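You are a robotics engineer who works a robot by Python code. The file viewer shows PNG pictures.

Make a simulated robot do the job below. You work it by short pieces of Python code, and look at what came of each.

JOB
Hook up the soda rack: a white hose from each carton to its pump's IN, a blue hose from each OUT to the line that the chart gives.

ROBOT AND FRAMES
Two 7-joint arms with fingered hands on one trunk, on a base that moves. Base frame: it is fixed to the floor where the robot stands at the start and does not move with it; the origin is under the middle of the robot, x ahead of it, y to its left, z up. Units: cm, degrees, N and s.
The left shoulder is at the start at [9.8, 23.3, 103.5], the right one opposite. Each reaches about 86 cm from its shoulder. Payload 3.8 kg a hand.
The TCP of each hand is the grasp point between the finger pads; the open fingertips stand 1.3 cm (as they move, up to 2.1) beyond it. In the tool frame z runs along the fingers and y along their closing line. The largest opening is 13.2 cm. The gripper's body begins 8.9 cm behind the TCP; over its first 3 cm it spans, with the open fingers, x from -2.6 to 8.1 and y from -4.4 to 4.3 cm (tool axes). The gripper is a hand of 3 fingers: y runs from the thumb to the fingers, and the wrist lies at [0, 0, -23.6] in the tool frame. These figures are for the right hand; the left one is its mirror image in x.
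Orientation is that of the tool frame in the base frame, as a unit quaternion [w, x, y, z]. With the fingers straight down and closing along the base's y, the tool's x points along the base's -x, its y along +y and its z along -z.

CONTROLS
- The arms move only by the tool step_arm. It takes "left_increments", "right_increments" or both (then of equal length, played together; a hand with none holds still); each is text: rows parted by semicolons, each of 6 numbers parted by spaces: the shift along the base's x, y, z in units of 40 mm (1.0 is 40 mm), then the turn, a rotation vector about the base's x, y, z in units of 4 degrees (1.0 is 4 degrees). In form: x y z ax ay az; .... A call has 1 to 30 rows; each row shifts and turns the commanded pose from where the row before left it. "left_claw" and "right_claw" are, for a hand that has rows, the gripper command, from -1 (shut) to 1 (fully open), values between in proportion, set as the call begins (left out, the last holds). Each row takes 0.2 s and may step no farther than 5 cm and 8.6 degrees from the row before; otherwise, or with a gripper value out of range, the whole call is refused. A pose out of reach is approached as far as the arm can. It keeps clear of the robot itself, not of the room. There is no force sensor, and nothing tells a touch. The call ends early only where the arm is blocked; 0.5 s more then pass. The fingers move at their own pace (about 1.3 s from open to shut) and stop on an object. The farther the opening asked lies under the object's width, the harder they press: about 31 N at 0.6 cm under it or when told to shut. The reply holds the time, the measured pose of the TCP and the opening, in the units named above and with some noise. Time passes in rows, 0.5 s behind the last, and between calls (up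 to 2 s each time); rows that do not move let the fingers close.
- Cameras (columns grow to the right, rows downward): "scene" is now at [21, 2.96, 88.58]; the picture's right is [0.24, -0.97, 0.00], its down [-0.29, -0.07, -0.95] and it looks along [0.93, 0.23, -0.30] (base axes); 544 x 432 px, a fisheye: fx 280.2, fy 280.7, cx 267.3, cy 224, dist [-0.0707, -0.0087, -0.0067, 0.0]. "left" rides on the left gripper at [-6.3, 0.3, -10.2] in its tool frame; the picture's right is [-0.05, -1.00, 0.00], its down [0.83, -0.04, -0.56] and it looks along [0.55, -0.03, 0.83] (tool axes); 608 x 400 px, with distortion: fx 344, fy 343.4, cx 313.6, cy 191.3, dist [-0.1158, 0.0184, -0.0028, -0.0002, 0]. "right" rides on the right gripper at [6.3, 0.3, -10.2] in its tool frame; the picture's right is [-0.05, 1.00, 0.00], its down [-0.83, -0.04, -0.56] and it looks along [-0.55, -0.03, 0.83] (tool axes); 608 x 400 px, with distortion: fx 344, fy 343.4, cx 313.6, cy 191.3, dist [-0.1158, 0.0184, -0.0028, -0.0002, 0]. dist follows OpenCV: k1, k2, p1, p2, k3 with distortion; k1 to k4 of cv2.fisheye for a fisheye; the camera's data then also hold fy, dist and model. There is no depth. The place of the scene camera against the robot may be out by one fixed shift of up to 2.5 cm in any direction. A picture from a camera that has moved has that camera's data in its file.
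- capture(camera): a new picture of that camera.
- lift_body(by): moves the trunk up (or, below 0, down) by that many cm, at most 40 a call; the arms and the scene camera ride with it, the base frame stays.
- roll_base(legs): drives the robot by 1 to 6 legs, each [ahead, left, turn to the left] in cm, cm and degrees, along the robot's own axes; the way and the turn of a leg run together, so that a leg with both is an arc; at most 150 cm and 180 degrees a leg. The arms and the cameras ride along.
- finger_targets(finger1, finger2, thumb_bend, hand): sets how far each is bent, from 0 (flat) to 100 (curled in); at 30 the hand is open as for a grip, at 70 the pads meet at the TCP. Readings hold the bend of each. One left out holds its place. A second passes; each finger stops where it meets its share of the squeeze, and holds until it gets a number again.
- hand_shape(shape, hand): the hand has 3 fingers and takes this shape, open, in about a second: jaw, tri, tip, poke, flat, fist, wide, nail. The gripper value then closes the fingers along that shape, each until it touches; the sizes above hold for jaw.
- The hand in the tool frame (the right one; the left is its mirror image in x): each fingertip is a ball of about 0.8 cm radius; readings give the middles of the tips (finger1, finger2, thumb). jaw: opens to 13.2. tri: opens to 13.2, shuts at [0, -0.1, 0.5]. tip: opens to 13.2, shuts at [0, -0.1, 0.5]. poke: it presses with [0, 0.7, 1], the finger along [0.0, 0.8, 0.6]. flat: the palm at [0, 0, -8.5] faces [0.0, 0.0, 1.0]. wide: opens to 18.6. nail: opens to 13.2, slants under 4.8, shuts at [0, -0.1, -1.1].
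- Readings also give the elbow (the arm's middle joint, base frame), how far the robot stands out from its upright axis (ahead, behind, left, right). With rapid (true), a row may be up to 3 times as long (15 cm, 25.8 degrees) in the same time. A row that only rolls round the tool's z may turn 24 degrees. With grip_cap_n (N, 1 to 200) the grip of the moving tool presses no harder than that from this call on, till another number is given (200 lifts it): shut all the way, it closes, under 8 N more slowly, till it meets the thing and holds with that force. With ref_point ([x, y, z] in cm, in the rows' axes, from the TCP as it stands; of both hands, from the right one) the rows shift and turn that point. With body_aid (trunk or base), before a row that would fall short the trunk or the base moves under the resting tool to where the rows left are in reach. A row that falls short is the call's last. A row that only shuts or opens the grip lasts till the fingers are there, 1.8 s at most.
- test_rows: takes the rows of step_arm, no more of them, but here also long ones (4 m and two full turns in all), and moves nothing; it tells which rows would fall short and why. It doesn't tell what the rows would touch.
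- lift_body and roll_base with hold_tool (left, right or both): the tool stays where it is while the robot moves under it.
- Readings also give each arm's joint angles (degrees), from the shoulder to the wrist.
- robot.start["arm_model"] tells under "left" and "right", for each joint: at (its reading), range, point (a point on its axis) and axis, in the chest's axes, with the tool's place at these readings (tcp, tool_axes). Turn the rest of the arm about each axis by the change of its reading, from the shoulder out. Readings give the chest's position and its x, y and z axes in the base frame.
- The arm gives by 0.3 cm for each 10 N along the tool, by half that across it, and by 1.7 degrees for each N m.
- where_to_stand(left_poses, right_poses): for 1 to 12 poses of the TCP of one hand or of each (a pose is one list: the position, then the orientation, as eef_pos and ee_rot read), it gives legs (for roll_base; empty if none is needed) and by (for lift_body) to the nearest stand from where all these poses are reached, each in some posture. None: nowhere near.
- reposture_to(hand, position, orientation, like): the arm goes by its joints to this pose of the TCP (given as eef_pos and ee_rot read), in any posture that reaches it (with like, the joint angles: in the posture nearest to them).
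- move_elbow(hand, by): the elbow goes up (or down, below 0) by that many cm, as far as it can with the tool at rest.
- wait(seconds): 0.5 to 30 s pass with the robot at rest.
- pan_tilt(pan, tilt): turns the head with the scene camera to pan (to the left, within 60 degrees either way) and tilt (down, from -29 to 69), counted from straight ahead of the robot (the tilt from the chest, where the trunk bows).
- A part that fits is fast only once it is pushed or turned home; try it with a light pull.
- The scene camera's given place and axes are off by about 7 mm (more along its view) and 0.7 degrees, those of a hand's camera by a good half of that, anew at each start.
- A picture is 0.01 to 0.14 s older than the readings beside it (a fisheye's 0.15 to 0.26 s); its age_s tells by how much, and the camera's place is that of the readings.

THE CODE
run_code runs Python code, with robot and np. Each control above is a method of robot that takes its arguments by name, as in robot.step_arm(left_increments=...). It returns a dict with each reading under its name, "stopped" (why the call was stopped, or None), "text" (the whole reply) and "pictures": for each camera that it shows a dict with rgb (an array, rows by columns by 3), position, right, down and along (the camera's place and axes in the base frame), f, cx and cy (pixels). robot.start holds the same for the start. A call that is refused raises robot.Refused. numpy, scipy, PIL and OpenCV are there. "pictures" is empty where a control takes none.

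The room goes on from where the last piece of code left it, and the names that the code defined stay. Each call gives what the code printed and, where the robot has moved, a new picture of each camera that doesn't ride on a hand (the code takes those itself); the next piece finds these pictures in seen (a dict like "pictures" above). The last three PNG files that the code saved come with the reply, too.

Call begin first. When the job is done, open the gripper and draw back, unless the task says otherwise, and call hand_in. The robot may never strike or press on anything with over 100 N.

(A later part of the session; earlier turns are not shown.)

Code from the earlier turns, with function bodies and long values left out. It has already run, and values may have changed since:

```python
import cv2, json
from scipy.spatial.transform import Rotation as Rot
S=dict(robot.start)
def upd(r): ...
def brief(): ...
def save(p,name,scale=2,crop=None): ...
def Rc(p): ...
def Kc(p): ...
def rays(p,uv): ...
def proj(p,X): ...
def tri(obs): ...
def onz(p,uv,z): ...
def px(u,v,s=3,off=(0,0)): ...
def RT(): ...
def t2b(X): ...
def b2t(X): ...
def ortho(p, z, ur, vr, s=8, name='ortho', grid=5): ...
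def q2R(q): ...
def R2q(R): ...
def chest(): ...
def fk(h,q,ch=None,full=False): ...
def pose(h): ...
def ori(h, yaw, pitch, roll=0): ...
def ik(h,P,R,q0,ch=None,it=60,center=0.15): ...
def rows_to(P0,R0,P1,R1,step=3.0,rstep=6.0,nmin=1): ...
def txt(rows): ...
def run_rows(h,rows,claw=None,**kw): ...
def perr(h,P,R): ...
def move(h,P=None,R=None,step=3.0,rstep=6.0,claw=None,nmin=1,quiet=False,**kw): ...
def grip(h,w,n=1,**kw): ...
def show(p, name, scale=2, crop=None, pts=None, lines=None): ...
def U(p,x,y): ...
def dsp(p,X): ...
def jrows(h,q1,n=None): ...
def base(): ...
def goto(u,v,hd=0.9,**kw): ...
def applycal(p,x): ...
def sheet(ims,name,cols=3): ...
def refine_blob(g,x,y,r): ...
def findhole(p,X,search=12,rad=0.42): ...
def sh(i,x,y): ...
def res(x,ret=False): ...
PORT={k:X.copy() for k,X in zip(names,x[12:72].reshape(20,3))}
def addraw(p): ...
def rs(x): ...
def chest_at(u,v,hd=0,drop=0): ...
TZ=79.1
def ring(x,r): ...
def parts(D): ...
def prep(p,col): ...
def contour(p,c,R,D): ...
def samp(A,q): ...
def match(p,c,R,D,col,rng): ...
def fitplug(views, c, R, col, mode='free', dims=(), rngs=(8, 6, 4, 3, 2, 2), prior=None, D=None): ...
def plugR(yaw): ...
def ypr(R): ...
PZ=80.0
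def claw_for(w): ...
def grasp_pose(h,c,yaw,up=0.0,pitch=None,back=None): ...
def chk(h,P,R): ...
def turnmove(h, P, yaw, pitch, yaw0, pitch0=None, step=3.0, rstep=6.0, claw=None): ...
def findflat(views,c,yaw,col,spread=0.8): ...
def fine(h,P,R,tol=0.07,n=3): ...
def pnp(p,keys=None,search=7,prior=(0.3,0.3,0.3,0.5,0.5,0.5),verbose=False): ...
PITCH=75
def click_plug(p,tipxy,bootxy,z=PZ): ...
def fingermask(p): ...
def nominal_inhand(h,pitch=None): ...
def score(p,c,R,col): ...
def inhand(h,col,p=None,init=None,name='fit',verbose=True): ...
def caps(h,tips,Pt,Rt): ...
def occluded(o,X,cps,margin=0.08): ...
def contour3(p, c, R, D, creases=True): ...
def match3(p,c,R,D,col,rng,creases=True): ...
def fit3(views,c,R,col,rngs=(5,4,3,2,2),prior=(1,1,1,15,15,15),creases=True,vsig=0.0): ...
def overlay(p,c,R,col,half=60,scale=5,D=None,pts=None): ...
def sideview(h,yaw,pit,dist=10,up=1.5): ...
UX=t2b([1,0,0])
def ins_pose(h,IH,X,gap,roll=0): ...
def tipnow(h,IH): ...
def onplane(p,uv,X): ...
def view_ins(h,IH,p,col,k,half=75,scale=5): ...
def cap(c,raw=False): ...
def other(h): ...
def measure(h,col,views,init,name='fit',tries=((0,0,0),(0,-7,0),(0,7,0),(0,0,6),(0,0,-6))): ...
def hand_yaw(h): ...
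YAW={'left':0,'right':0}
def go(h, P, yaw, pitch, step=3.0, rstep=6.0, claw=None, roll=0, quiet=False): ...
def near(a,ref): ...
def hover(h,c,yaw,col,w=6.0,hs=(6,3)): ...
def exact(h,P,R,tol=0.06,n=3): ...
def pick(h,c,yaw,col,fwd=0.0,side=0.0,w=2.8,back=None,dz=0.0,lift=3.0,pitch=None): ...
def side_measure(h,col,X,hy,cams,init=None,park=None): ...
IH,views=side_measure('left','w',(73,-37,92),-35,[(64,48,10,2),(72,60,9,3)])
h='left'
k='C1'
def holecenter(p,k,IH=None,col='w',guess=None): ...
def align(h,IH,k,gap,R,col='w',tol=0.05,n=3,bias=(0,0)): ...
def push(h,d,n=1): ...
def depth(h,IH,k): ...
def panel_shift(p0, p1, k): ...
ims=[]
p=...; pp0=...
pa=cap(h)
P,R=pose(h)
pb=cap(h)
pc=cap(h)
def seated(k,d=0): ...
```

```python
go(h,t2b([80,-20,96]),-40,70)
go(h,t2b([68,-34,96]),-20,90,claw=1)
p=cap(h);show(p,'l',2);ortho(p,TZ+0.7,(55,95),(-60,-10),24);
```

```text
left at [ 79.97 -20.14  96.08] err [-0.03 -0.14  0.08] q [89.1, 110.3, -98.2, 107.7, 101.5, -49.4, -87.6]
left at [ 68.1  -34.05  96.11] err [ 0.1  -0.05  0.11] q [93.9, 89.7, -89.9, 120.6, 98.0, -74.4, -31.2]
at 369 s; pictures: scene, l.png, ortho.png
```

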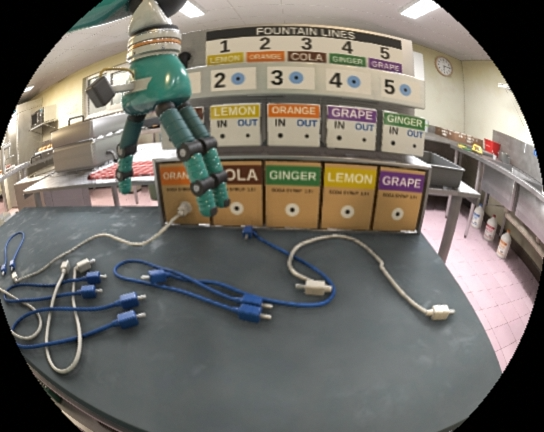

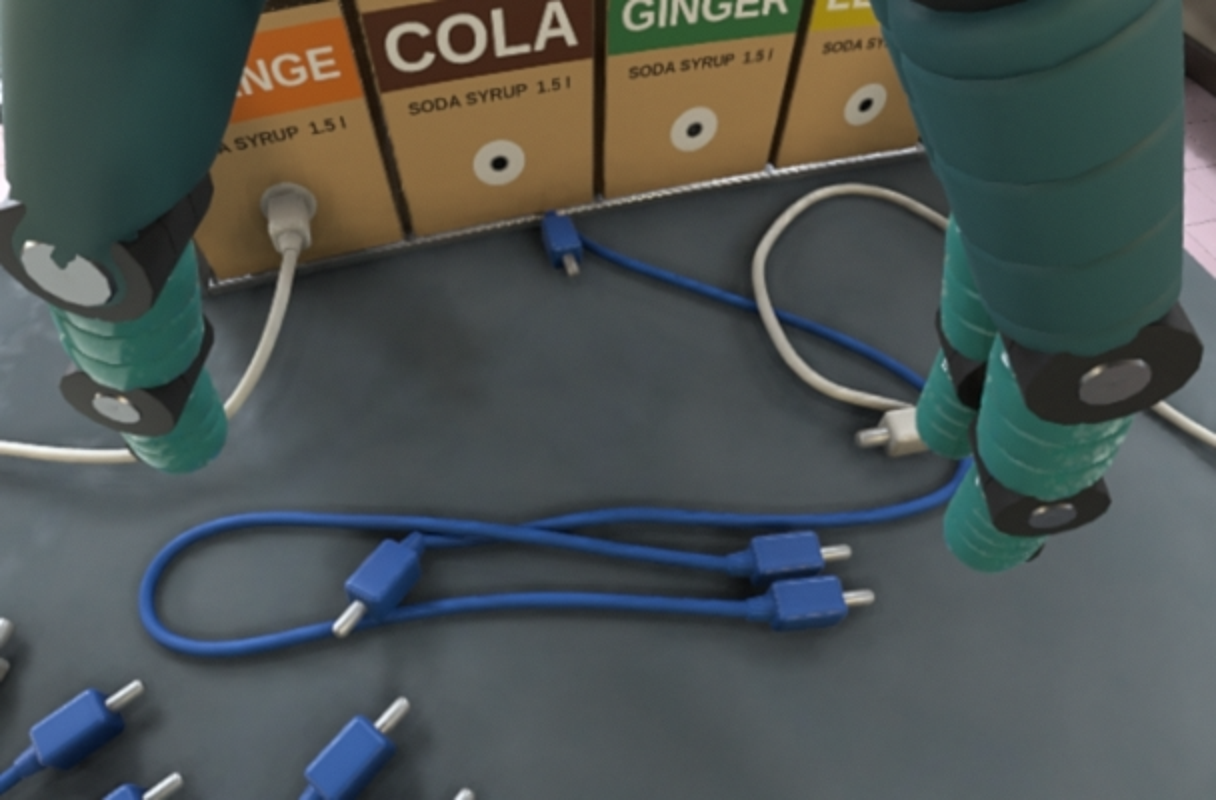

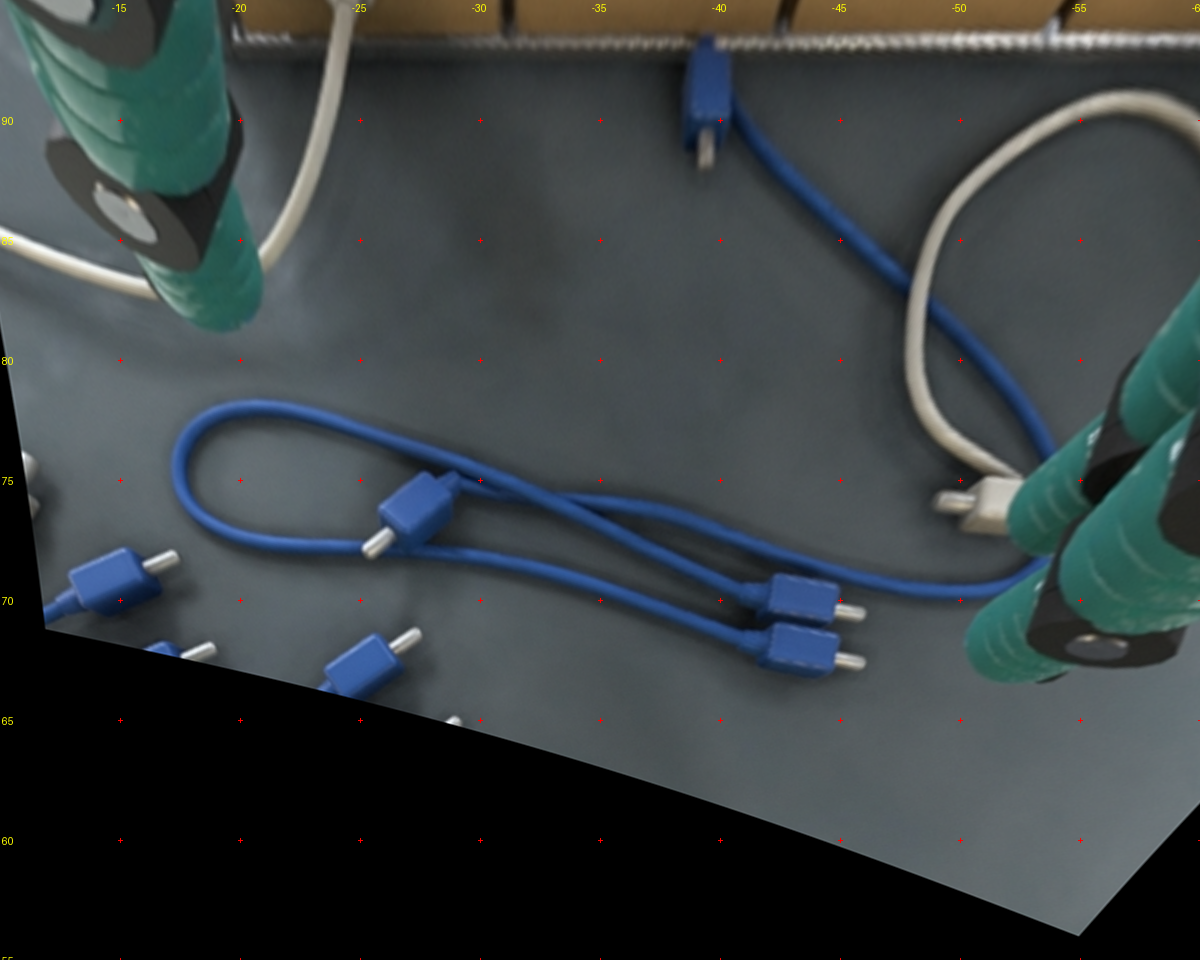

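```python
c1,y1=click_plug(p,(850,551),(728,565));c2,y2=click_plug(p,(873,597),(750,608))
c=(c1+c2)/2;yaw=(y1+y2)/2
P,R=grasp_pose(h,c,yaw,5,88,0);print(chk(h,P,R))
go(h,P,yaw,88,claw=claw_for(5))
va,vb,vc=pick(h,c,yaw,'b',fwd=-4,side=0.25,w=5.0,back=0,dz=-0.22,pitch=88,lift=3)
```

```text
click [ 69.79 -43.2   80.  ] -100.5 len 5.17
click [ 67.83 -43.18  80.  ] -102.4 len 5.03
(array([  82.,   69.,  -88.,  108.,   87.,  -67., -105.]), 0.0, 36)
left at [ 68.74 -43.    85.68] err [-0.07  0.17 -0.08] q [85.8, 68.9, -93.0, 107.8, 89.3, -64.4, -105.6]
pre-grasp err [-0.07 -0.17 -0.  ] [[-1.2, 3.37, 0.66], [1.18, 3.37, 0.53], [0.02, -3.51, 0.42]]
closed [[-1.24, 2.02, 0.54], [1.23, 2.06, 0.58], [-0.01, -2.51, 0.5]] 2.94
lifted [[-1.24, 2.02, 0.54], [1.23, 2.06, 0.58], [0.05, -2.46, 0.41]]
at 386 s; pictures: scene, pick.png
```

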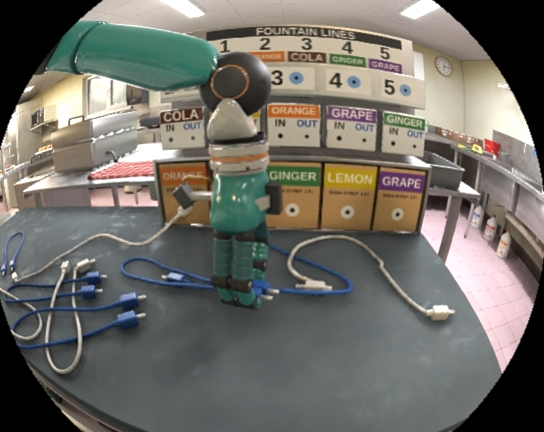

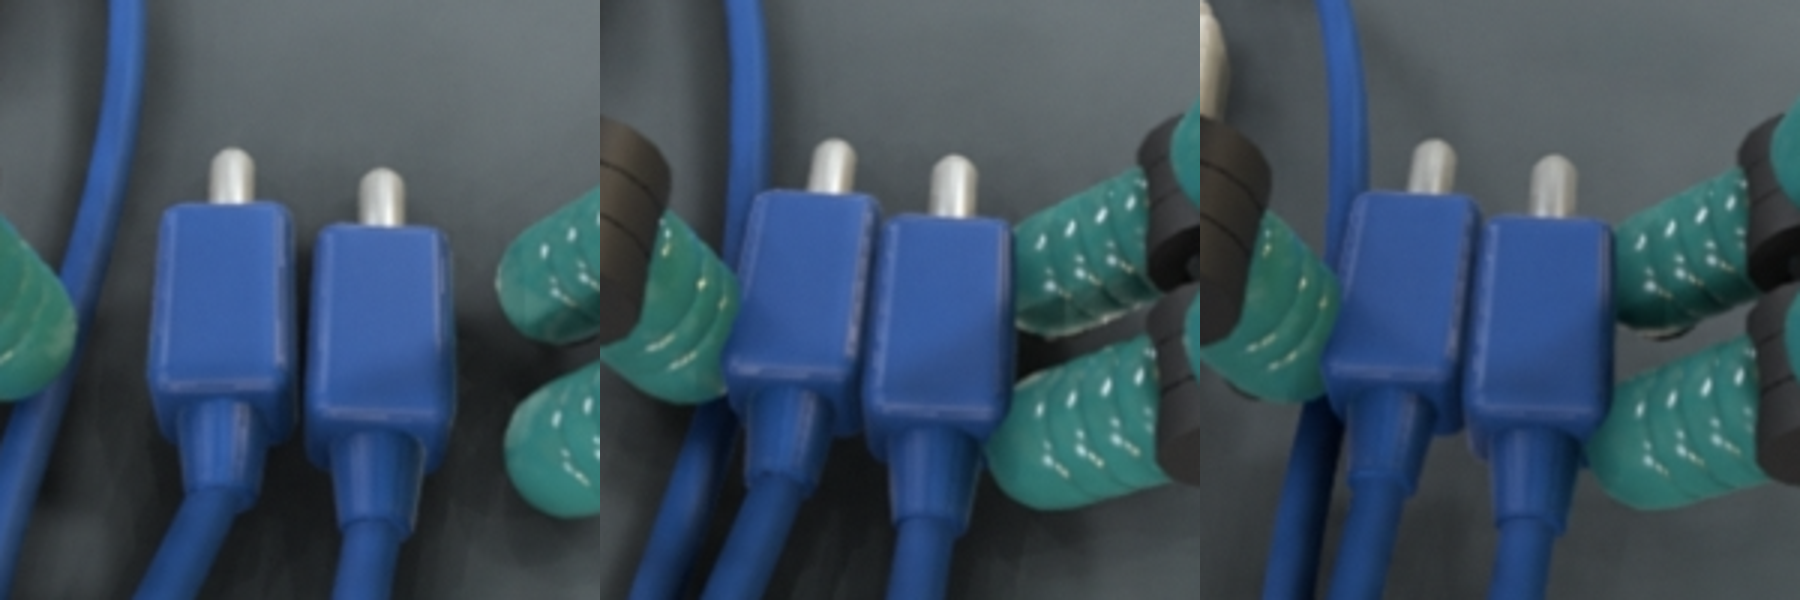

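```python
move(h,pose(h)[0]+t2b([-2,0,3]),None,step=1)
show(cap('scene'),'s0',4,(90,180,420,350));show(cap(h),'l',1.5)
```

```text
left at [ 66.98 -43.36  86.19] err [ 0.16  0.03 -0.18] [-0.07 -0.07  0.08] q [85.8, 69.7, -92.1, 112.0, 88.2, -64.8, -102.0] w 2.93
at 390 s; pictures: scene, s0.png, l.png
```

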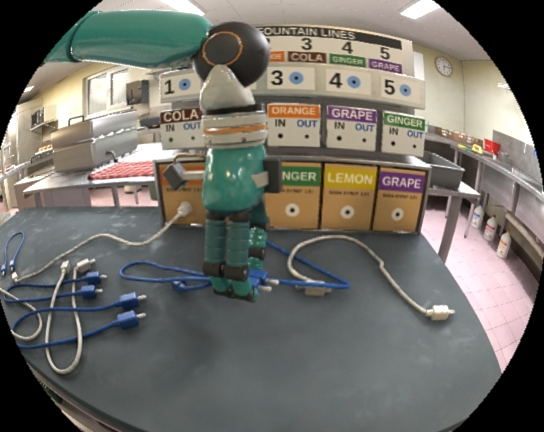

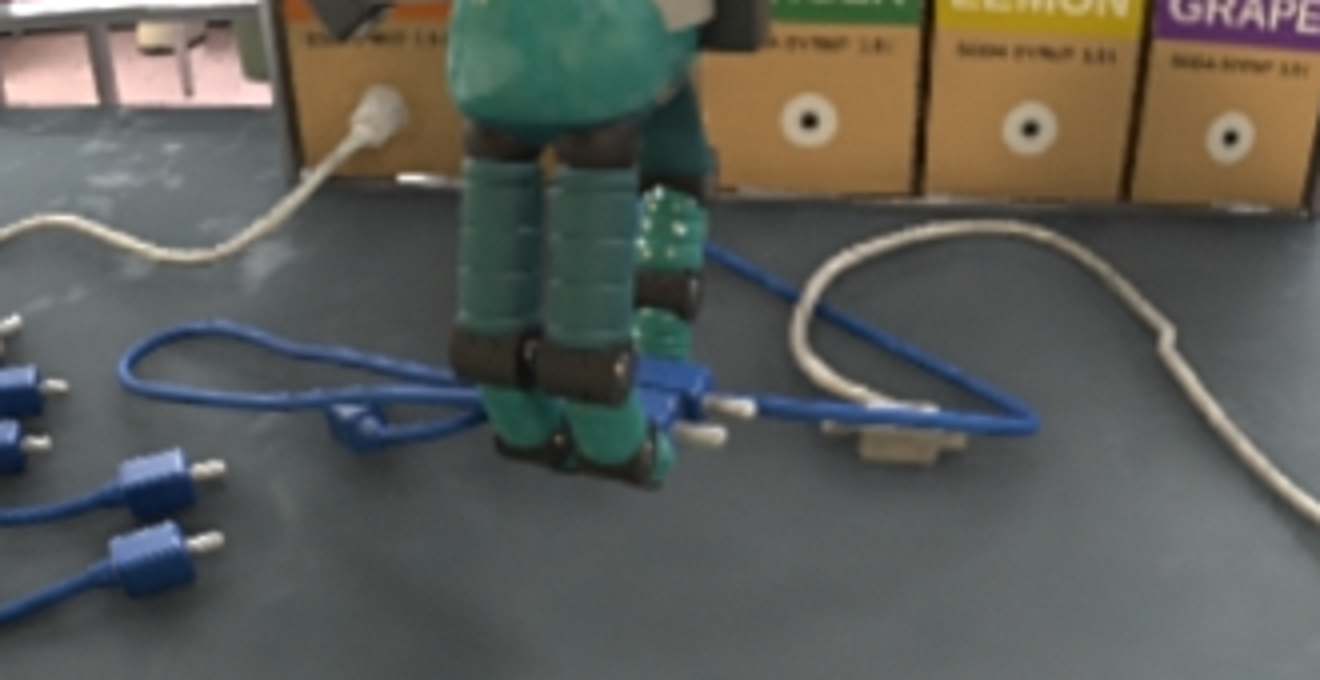

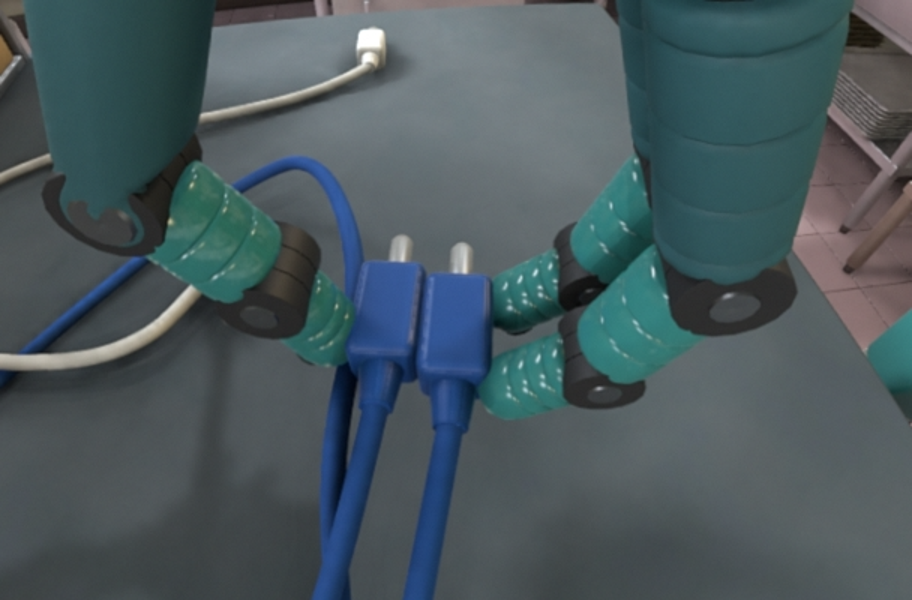

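```python
P=t2b([58,-60,81.2]);print(chk(h,P,ori(h,-95,88)))
go(h,t2b([62,-52,85]),-100,88,step=1.5)
go(h,P,-95,88,step=1.2)
move(h,t2b([58,-60,80.7]),None,step=0.5,quiet=True)
grip(h,claw_for(5.5),n=3)
move(h,pose(h)[0]+[0,0,4],None,step=1,quiet=True)
go(h,t2b([66,-40,98]),-30,80)
upd(robot.pan_tilt(pan=25,tilt=35))
p=cap('scene');show(p,'s0',3)
```

```text
(array([ 85.,  37., -89.,  98.,  80., -69., -76.]), 0.0, 46)
left at [ 62.05 -51.99  84.86] err [ 0.05  0.01 -0.14] q [88.8, 53.9, -92.2, 108.8, 85.2, -67.1, -86.1]
left at [ 57.87 -60.06  81.38] err [-0.13 -0.06  0.18] q [88.1, 37.6, -92.6, 98.5, 81.9, -66.7, -74.6]
left at [ 66.13 -40.01  98.12] err [ 0.13 -0.01  0.12] q [94.2, 85.0, -84.1, 128.6, 89.1, -73.1, -24.9]
at 404 s; pictures: scene, s0.png
```

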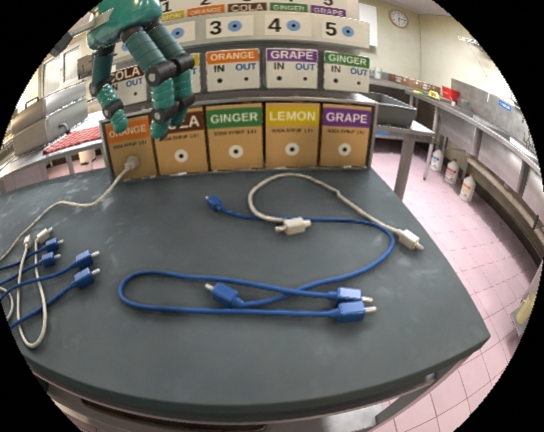

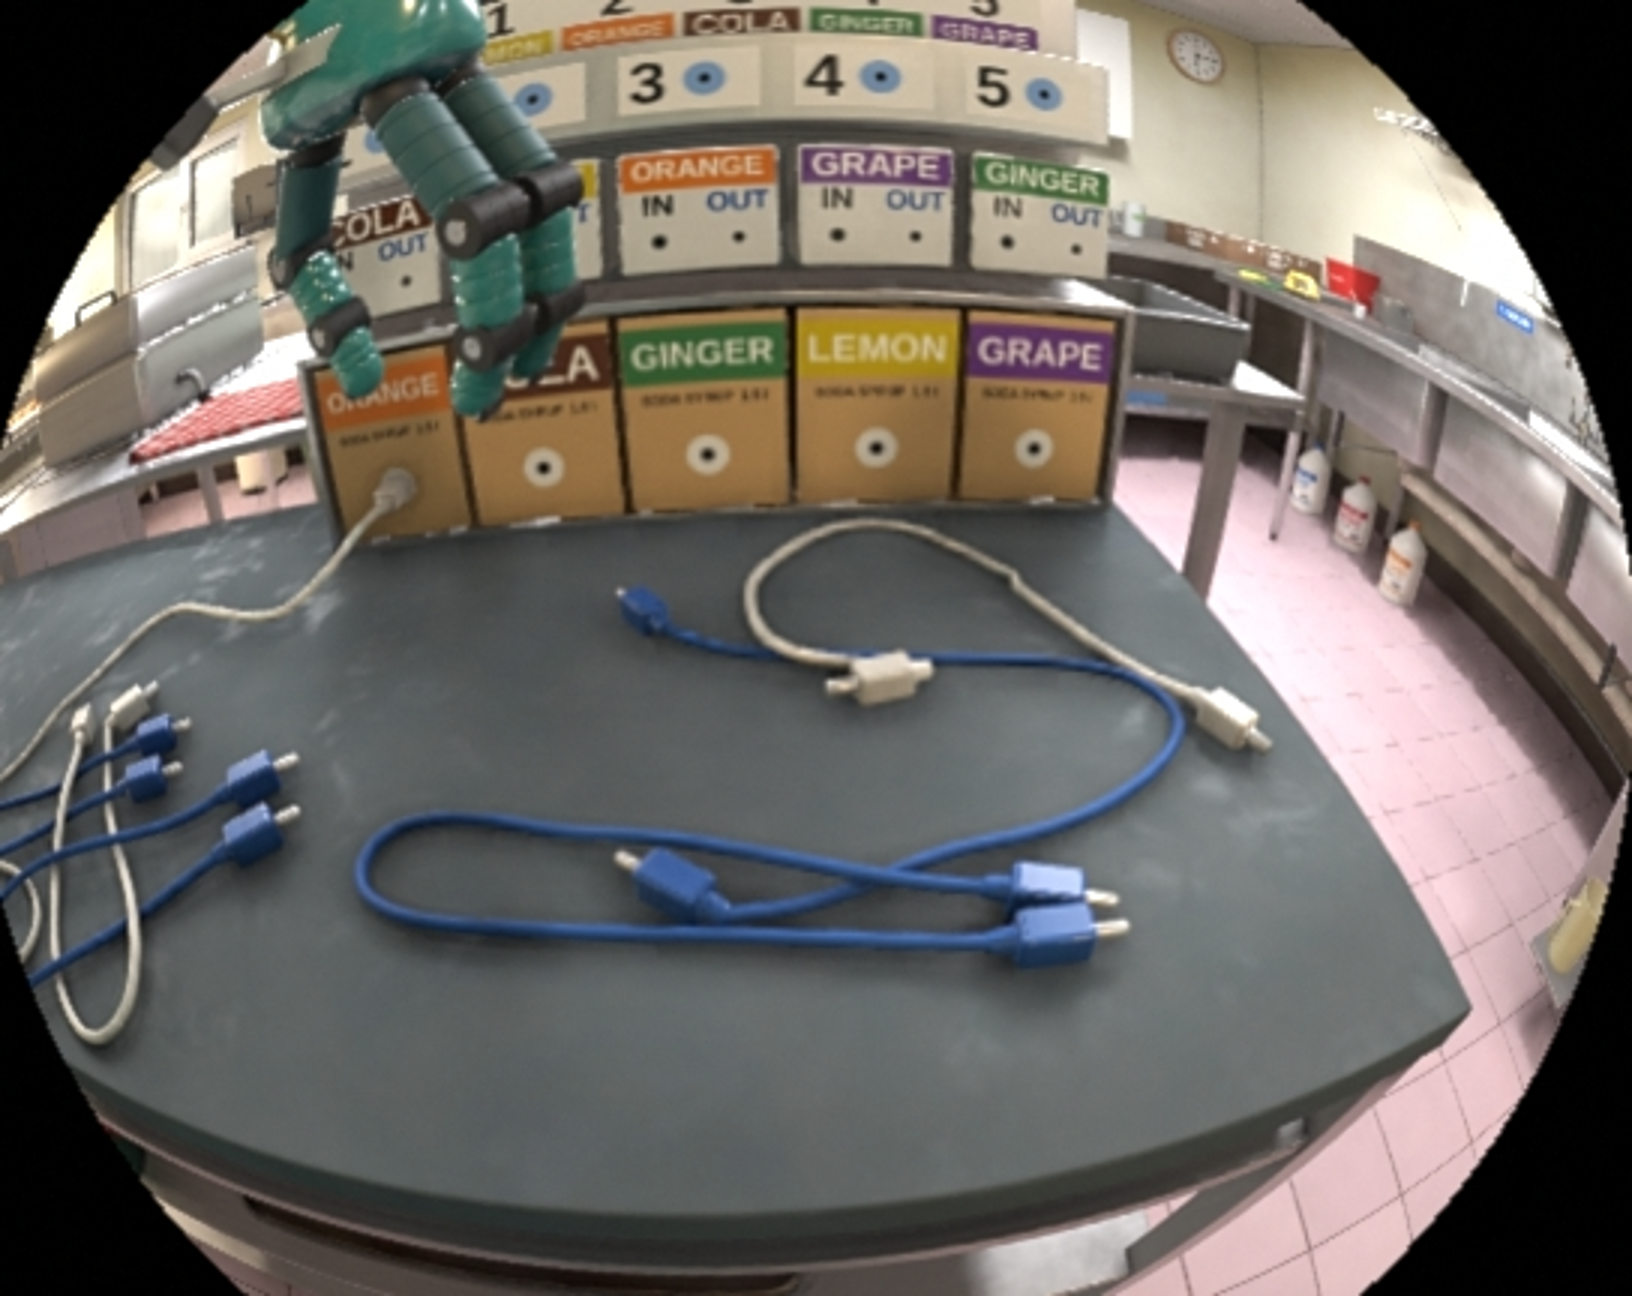

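```python
c,yaw=click_plug(p,(1270,745),(1190,695))
goto(19,-56,-30)
YAW['left']=-30
P,R=grasp_pose(h,c,yaw,9);print(chk(h,P,R))
go(h,P,yaw,PITCH,claw=claw_for(7))
p=cap(h);show(p,'l',1.5,pts=[c])
```

```text
click [ 66.48 -71.92  80.  ] -149.4 len 4.91
base [ 18.98 -56.   -29.4 ] None
(array([  83.,   47.,  -74.,   83.,  100.,  -77., -159.]), 0.0, 13)
left at [ 67.   -71.5   89.48] err [-0.06  0.08 -0.26] q [86.1, 47.6, -79.3, 82.7, 104.2, -74.2, -160.1]
at 411 s; pictures: scene, l.png
```

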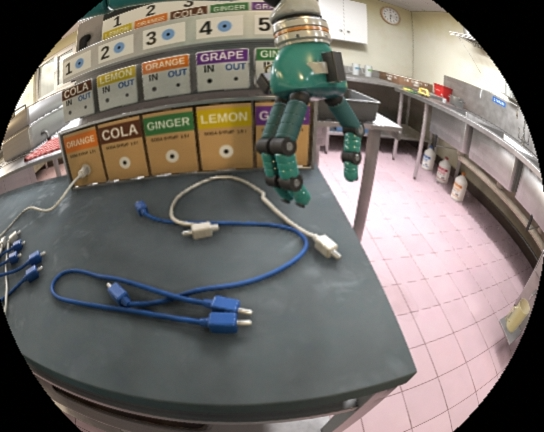

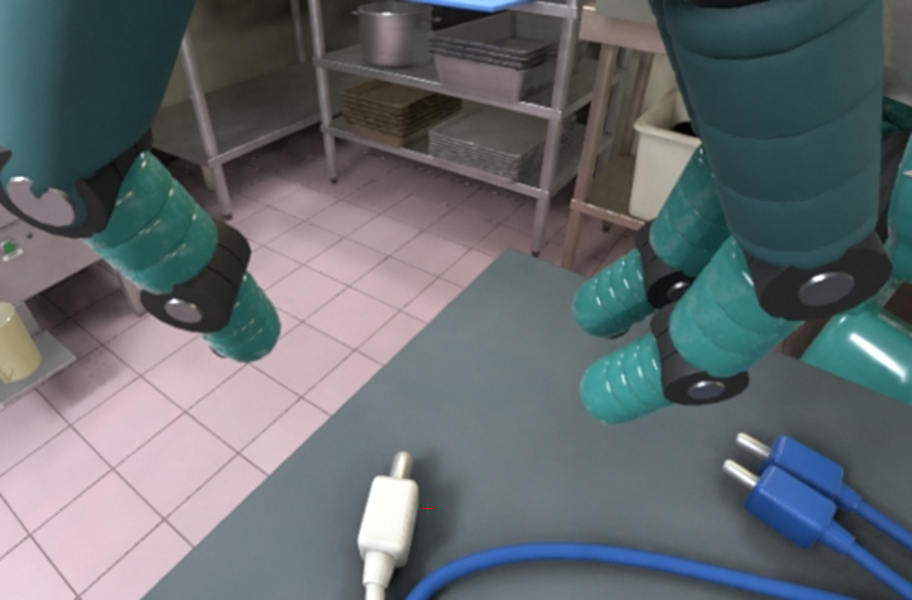

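```python
c,yaw=click_plug(p,(402,457),(377,585))
yaw=near(yaw,-150)
c,Rp,yaw=hover(h,c,yaw,'w')
P,R=grasp_pose(h,c,yaw,0);print(chk(h,P,R))
if abs(ypr(Rp)[1])<8 and abs(b2t(c)[2]-PZ)<0.3:
    va,vb,vc=pick(h,c,yaw,'w',fwd=2.0,w=2.8,back=0.62)
```

```text
click [ 67.67 -72.75  80.  ] -152.6 len 5.03
plug [ 67.32 -72.99  79.6 ] [-154.6    -1.21   -1.86] score 0.53 res 0.12
(array([  76.,   37.,  -74.,   69.,   95.,  -74., -172.]), 0.0, 0)
at 413 s; pictures: scene, fit.png
```

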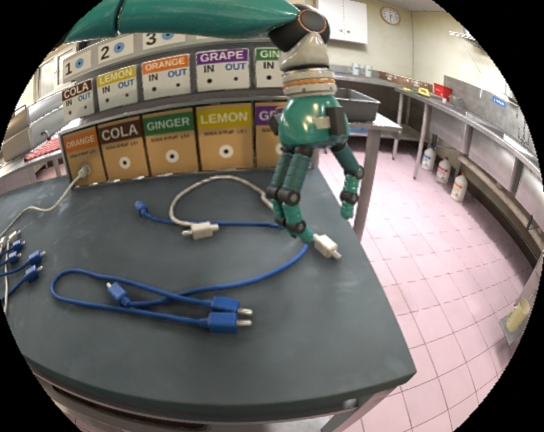

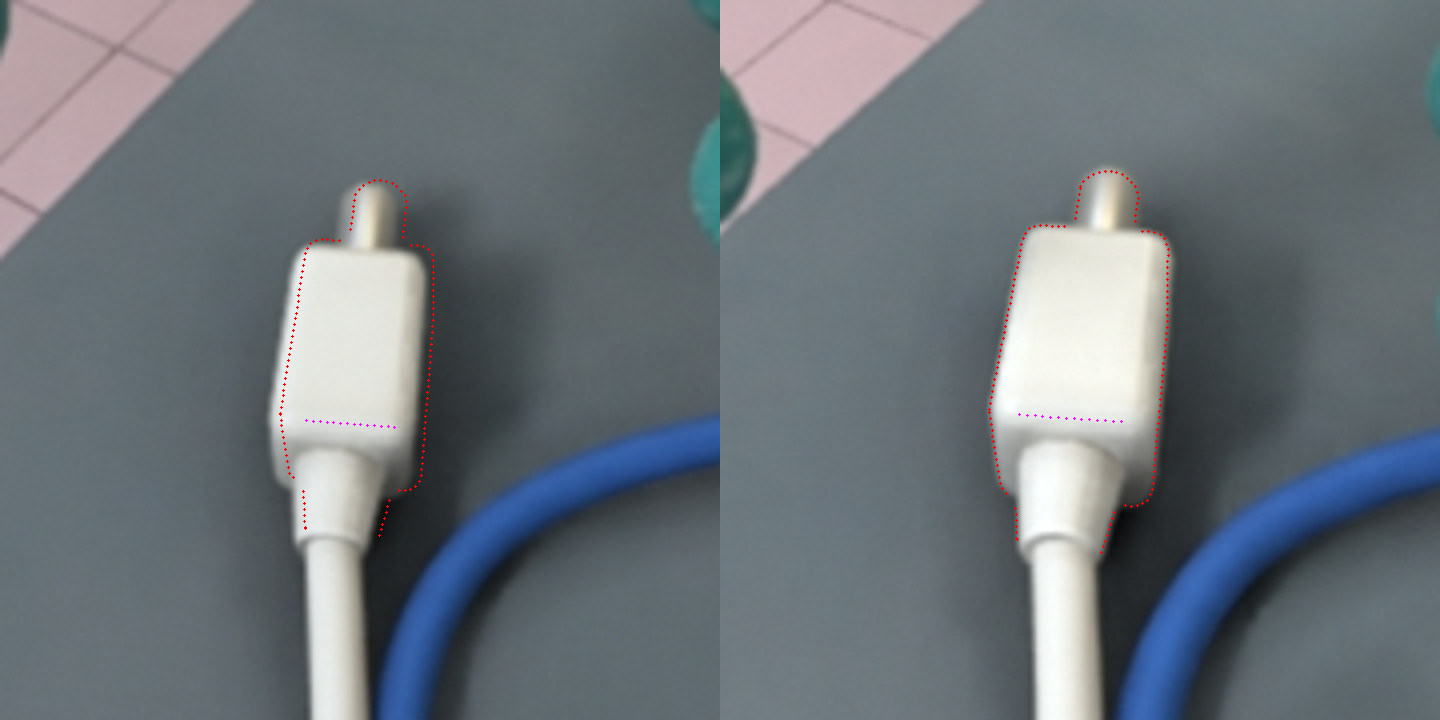

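```python
def findflat(views,c,yaw,col,spread=0.8,z=None):
    # each view is fitted by itself at the table's height; the results are averaged
    res=[];c=np.array(c,float);c[2]=z or PZ
    for p in views:
        p['plain']=True;best=None
        for du,dv in ([(0,0),(1,0),(-1,0),(0,1),(0,-1)] if spread else [(0,0)]):
            c1,R1,_,e=fitplug([p],c+t2b([du*spread,dv*spread,0]),plugR(yaw),col,rngs=(12,8,6,4),prior=np.array([3,3,0.005,6,1,60]))
            c1,R1,sc,_=fit3([p],c1,R1,col,rngs=(4,3,2,2),prior=(2,2,0.005,40,10,30),creases=False)
            if best is None or sc>best[0]: best=(sc,c1,R1)
        res.append(best);p['fit']=best[1:];print('  view',b2t(best[1]),ypr(best[2]),'sc %.2f'%best[0])
    good=[r for r in res if r[0]>0.8*max(x[0] for x in res)]
    return np.mean([r[1] for r in good],0),Rot.from_matrix([r[2] for r in good]).mean().as_matrix()
def hover(h,c,yaw,col,w=6.0,hs=(6,3),z=None):
    vs=[]
    for i,up in enumerate(hs):
        P,R=grasp_pose(h,c,yaw,up)
        q,e,m=chk(h,P,R)
        if e>0.3: raise RuntimeError('reach %s %s'%(q,e))
        go(h,P,yaw,PITCH,claw=claw_for(w),quiet=True);upd(robot.wait(seconds=0.5));vs.append(cap(h))
    c,Rp=findflat(vs,c,yaw,col,z=z)
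    sheet([overlay(p,*p['fit'],col,90,4) for p in vs],'fit',2)
    print('q',S[h+'_joint angles'])
    return c,Rp,near(ypr(Rp)[0],yaw)
move(h,pose(h)[0]+[0,0,3],None,quiet=True)
goto(19,-50,-30,hold_tool='left')
c,Rp,yaw=hover(h,c,yaw,'w')
P,R=grasp_pose(h,c,yaw,0);q,e,m=chk(h,P,R);print(q,e,m)
if e<0.1 and abs(ypr(Rp)[1])<8:
    va,vb,vc=pick(h,c,yaw,'w',fwd=2.0,w=2.8,back=0.62)
```

```text
base [ 19.38 -50.52 -29.9 ] None
  view [ 67.58 -72.95  80.  ] [-154.03    3.05   -0.25] sc 0.90
  view [ 67.71 -72.84  80.  ] [-154.05   12.76    0.03] sc 0.78
q [80.2, 28.1, -69.8, 57.2, 93.6, -79.8, -172.9]
[  78.   26.  -69.   53.   91.  -78. -172.] 0.86 0
at 418 s; pictures: scene, fit.png
```

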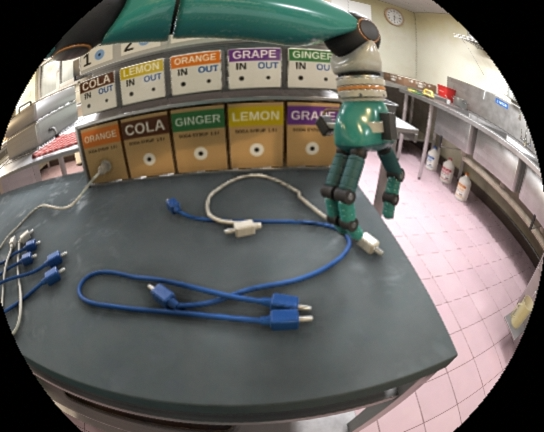

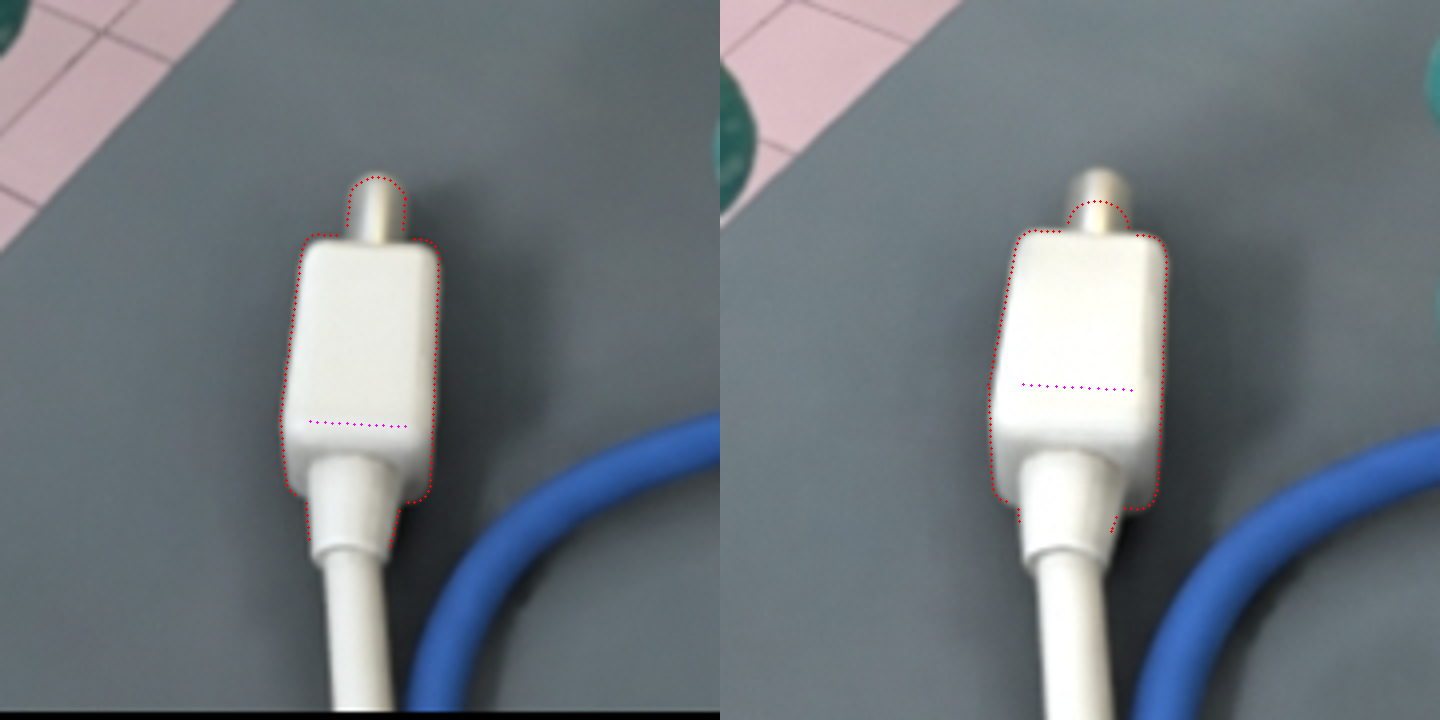

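```python
def findflat(views,c,yaw,col,spread=0.8,z=None):
    res=[];c=np.array(c,float);c[2]=z or PZ
    for p in views:
        p['plain']=True;best=None
        for du,dv in ([(0,0),(1,0),(-1,0),(0,1),(0,-1)] if spread else [(0,0)]):
            c1,R1,_,e=fitplug([p],c+t2b([du*spread,dv*spread,0]),plugR(yaw),col,rngs=(12,8,6,4),prior=np.array([3,3,0.005,6,.2,60]))
            c1,R1,sc,_=fit3([p],c1,R1,col,rngs=(4,3,2,2),prior=(2,2,0.005,40,.3,30),creases=False)
            if best is None or sc>best[0]: best=(sc,c1,R1)
        res.append(best);p['fit']=best[1:];print('  view',b2t(best[1]),ypr(best[2]),'sc %.2f'%best[0])
    good=[r for r in res if r[0]>0.8*max(x[0] for x in res)]
    return np.mean([r[1] for r in good],0),Rot.from_matrix([r[2] for r in good]).mean().as_matrix()
move(h,pose(h)[0]+[0,0,3],None,quiet=True)
goto(19,-64,-30,hold_tool='left')
c,Rp,yaw=hover(h,c,yaw,'w')
P,R=grasp_pose(h,c,yaw,0);q,e,m=chk(h,P,R);print(q,e,m)
if e<0.1:
    va,vb,vc=pick(h,c,yaw,'w',fwd=2.0,w=2.8,back=0.62)
```

```text
base [ 18.77 -63.7  -29.8 ] None
  view [ 67.7  -72.79  80.  ] [-154.04    0.07    0.17] sc 0.85
  view [ 67.64 -72.83  80.  ] [-154.36    0.09   -0.57] sc 0.86
q [70.4, 51.5, -67.1, 85.4, 93.0, -78.4, -169.2]
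[  68.   50.  -68.   83.   92.  -76. -171.] 0.0 1
pre-grasp err [ 0.01  0.01 -0.05] [[-1.23, 2.28, 0.49], [1.14, 2.35, 0.64], [0.01, -2.4, 0.36]]
closed [[-1.21, 1.29, 0.46], [1.22, 1.27, 0.52], [0.02, -1.48, 0.32]] 1.3
lifted [[-1.19, 1.37, 0.56], [1.22, 1.27, 0.52], [0.02, -1.48, 0.32]]
at 432 s; pictures: scene, fit.png, pick.png
```

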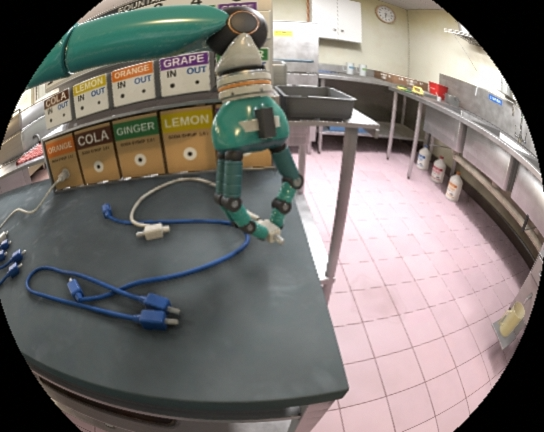

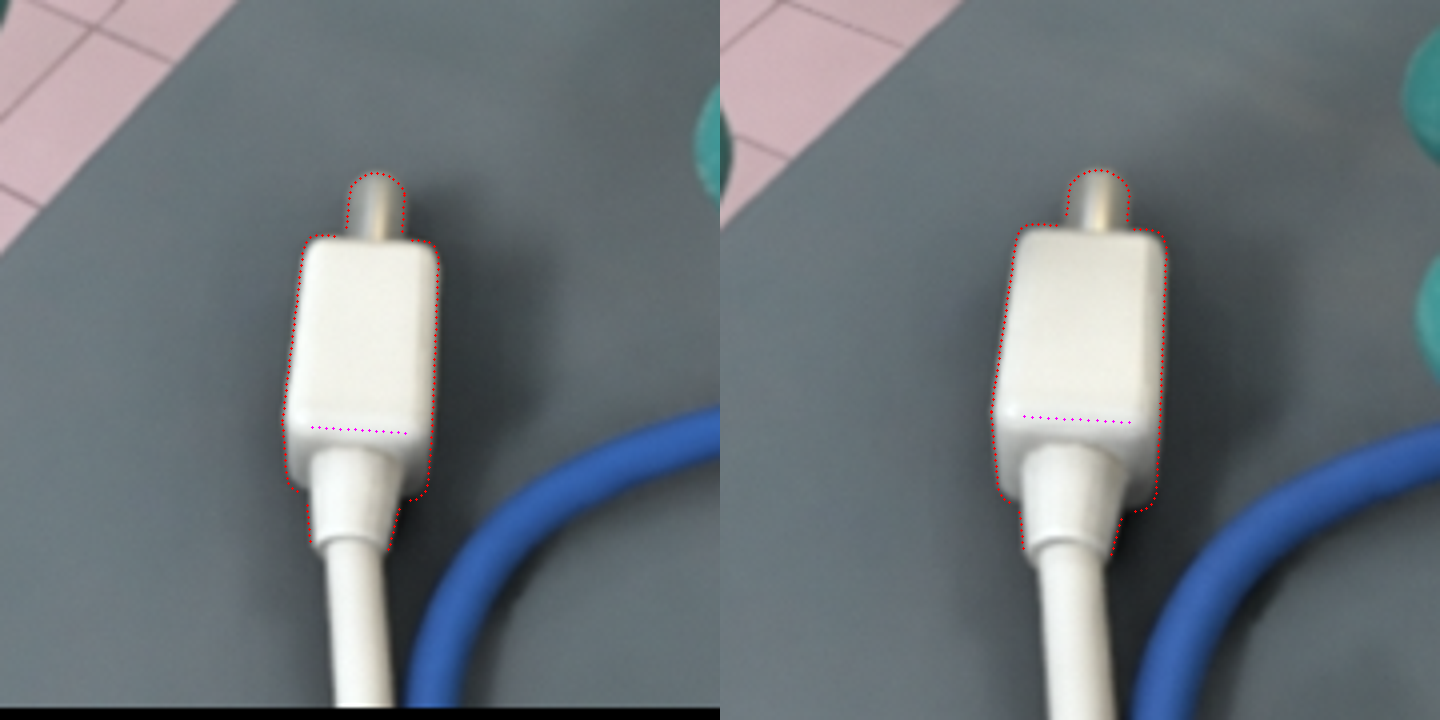

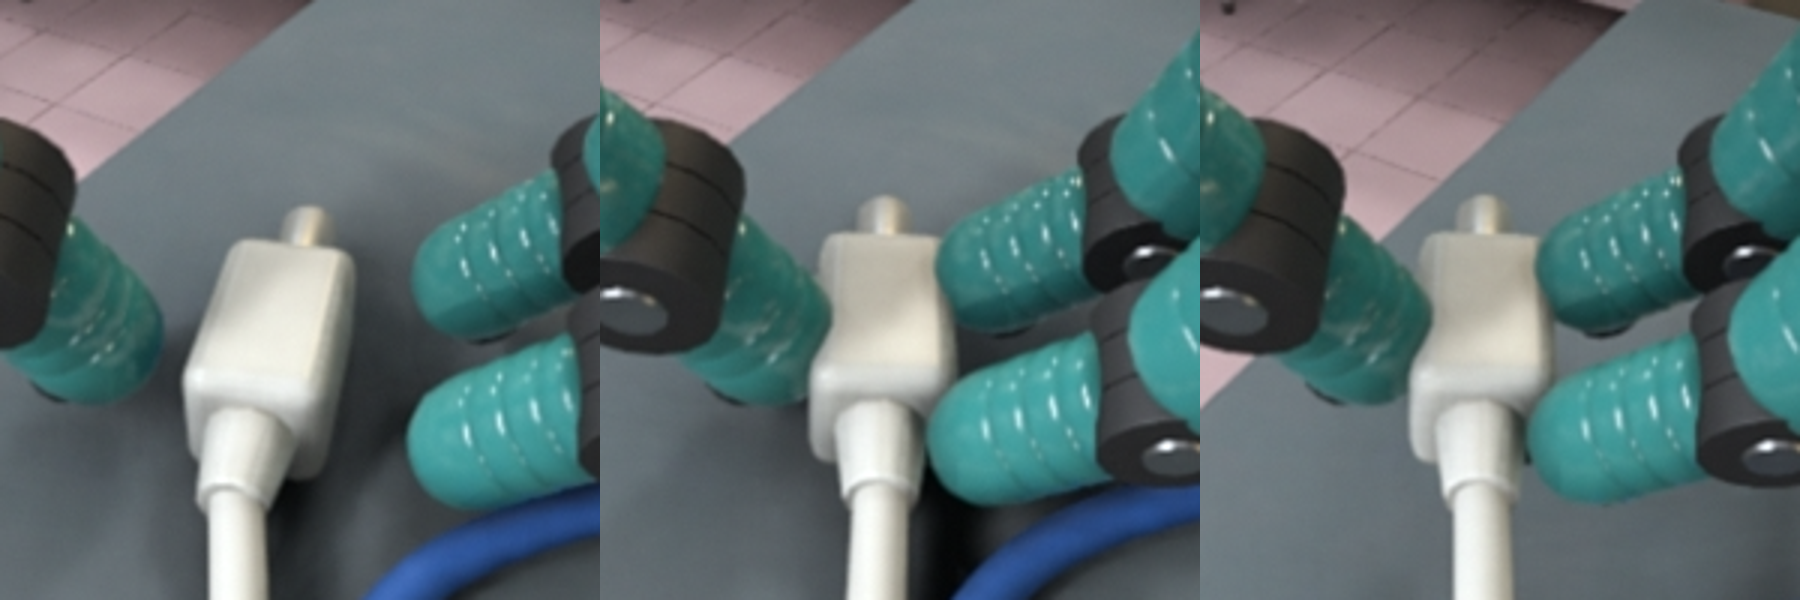

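```python
upd(robot.pan_tilt(pan=35,tilt=15))
snaps=[]
for X,yaw,pit in [((70,-67,95),-130,75),((74,-58,112),-90,65),((76,-50,126),-50,50),((76,-46,136),-20,35)]:
    P=t2b(X);print(chk(h,P,ori(h,yaw,pit)))
    go(h,P,yaw,pit,step=1.5,rstep=4)
    snaps.append(cap('scene'))
sheet([show(p,None,1.6,(20,0,520,400)) for p in snaps[:4]],'sheet',2)
```

```text
(array([  73.,   69.,  -60.,   99.,  101.,  -82., -145.]), 0.0, 27)
left at [ 70.19 -67.01  95.07] err [ 0.19 -0.01  0.07] q [73.8, 69.0, -60.6, 99.5, 100.9, -81.1, -145.3]
(array([  76.,   93.,  -47.,  102.,  117.,  -81., -119.]), 0.0, 34)
left at [ 74.19 -57.78 112.02] err [0.19 0.22 0.02] q [76.4, 93.9, -48.7, 102.5, 117.1, -80.6, -119.3]
(array([ 80., 114., -41., 106., 117., -73., -87.]), 0.0, 33)
left at [ 75.84 -50.15 126.14] err [-0.16 -0.15  0.14] q [78.9, 114.4, -39.9, 106.9, 117.2, -72.9, -85.8]
(array([ 79., 116., -24., 112.,  96., -80., -51.]), 0.0, 31)
left at [ 75.93 -46.07 135.89] err [-0.07 -0.07 -0.11] q [84.2, 116.0, -29.6, 112.5, 95.5, -80.4, -51.0]
at 444 s; pictures: scene, sheet.png
```

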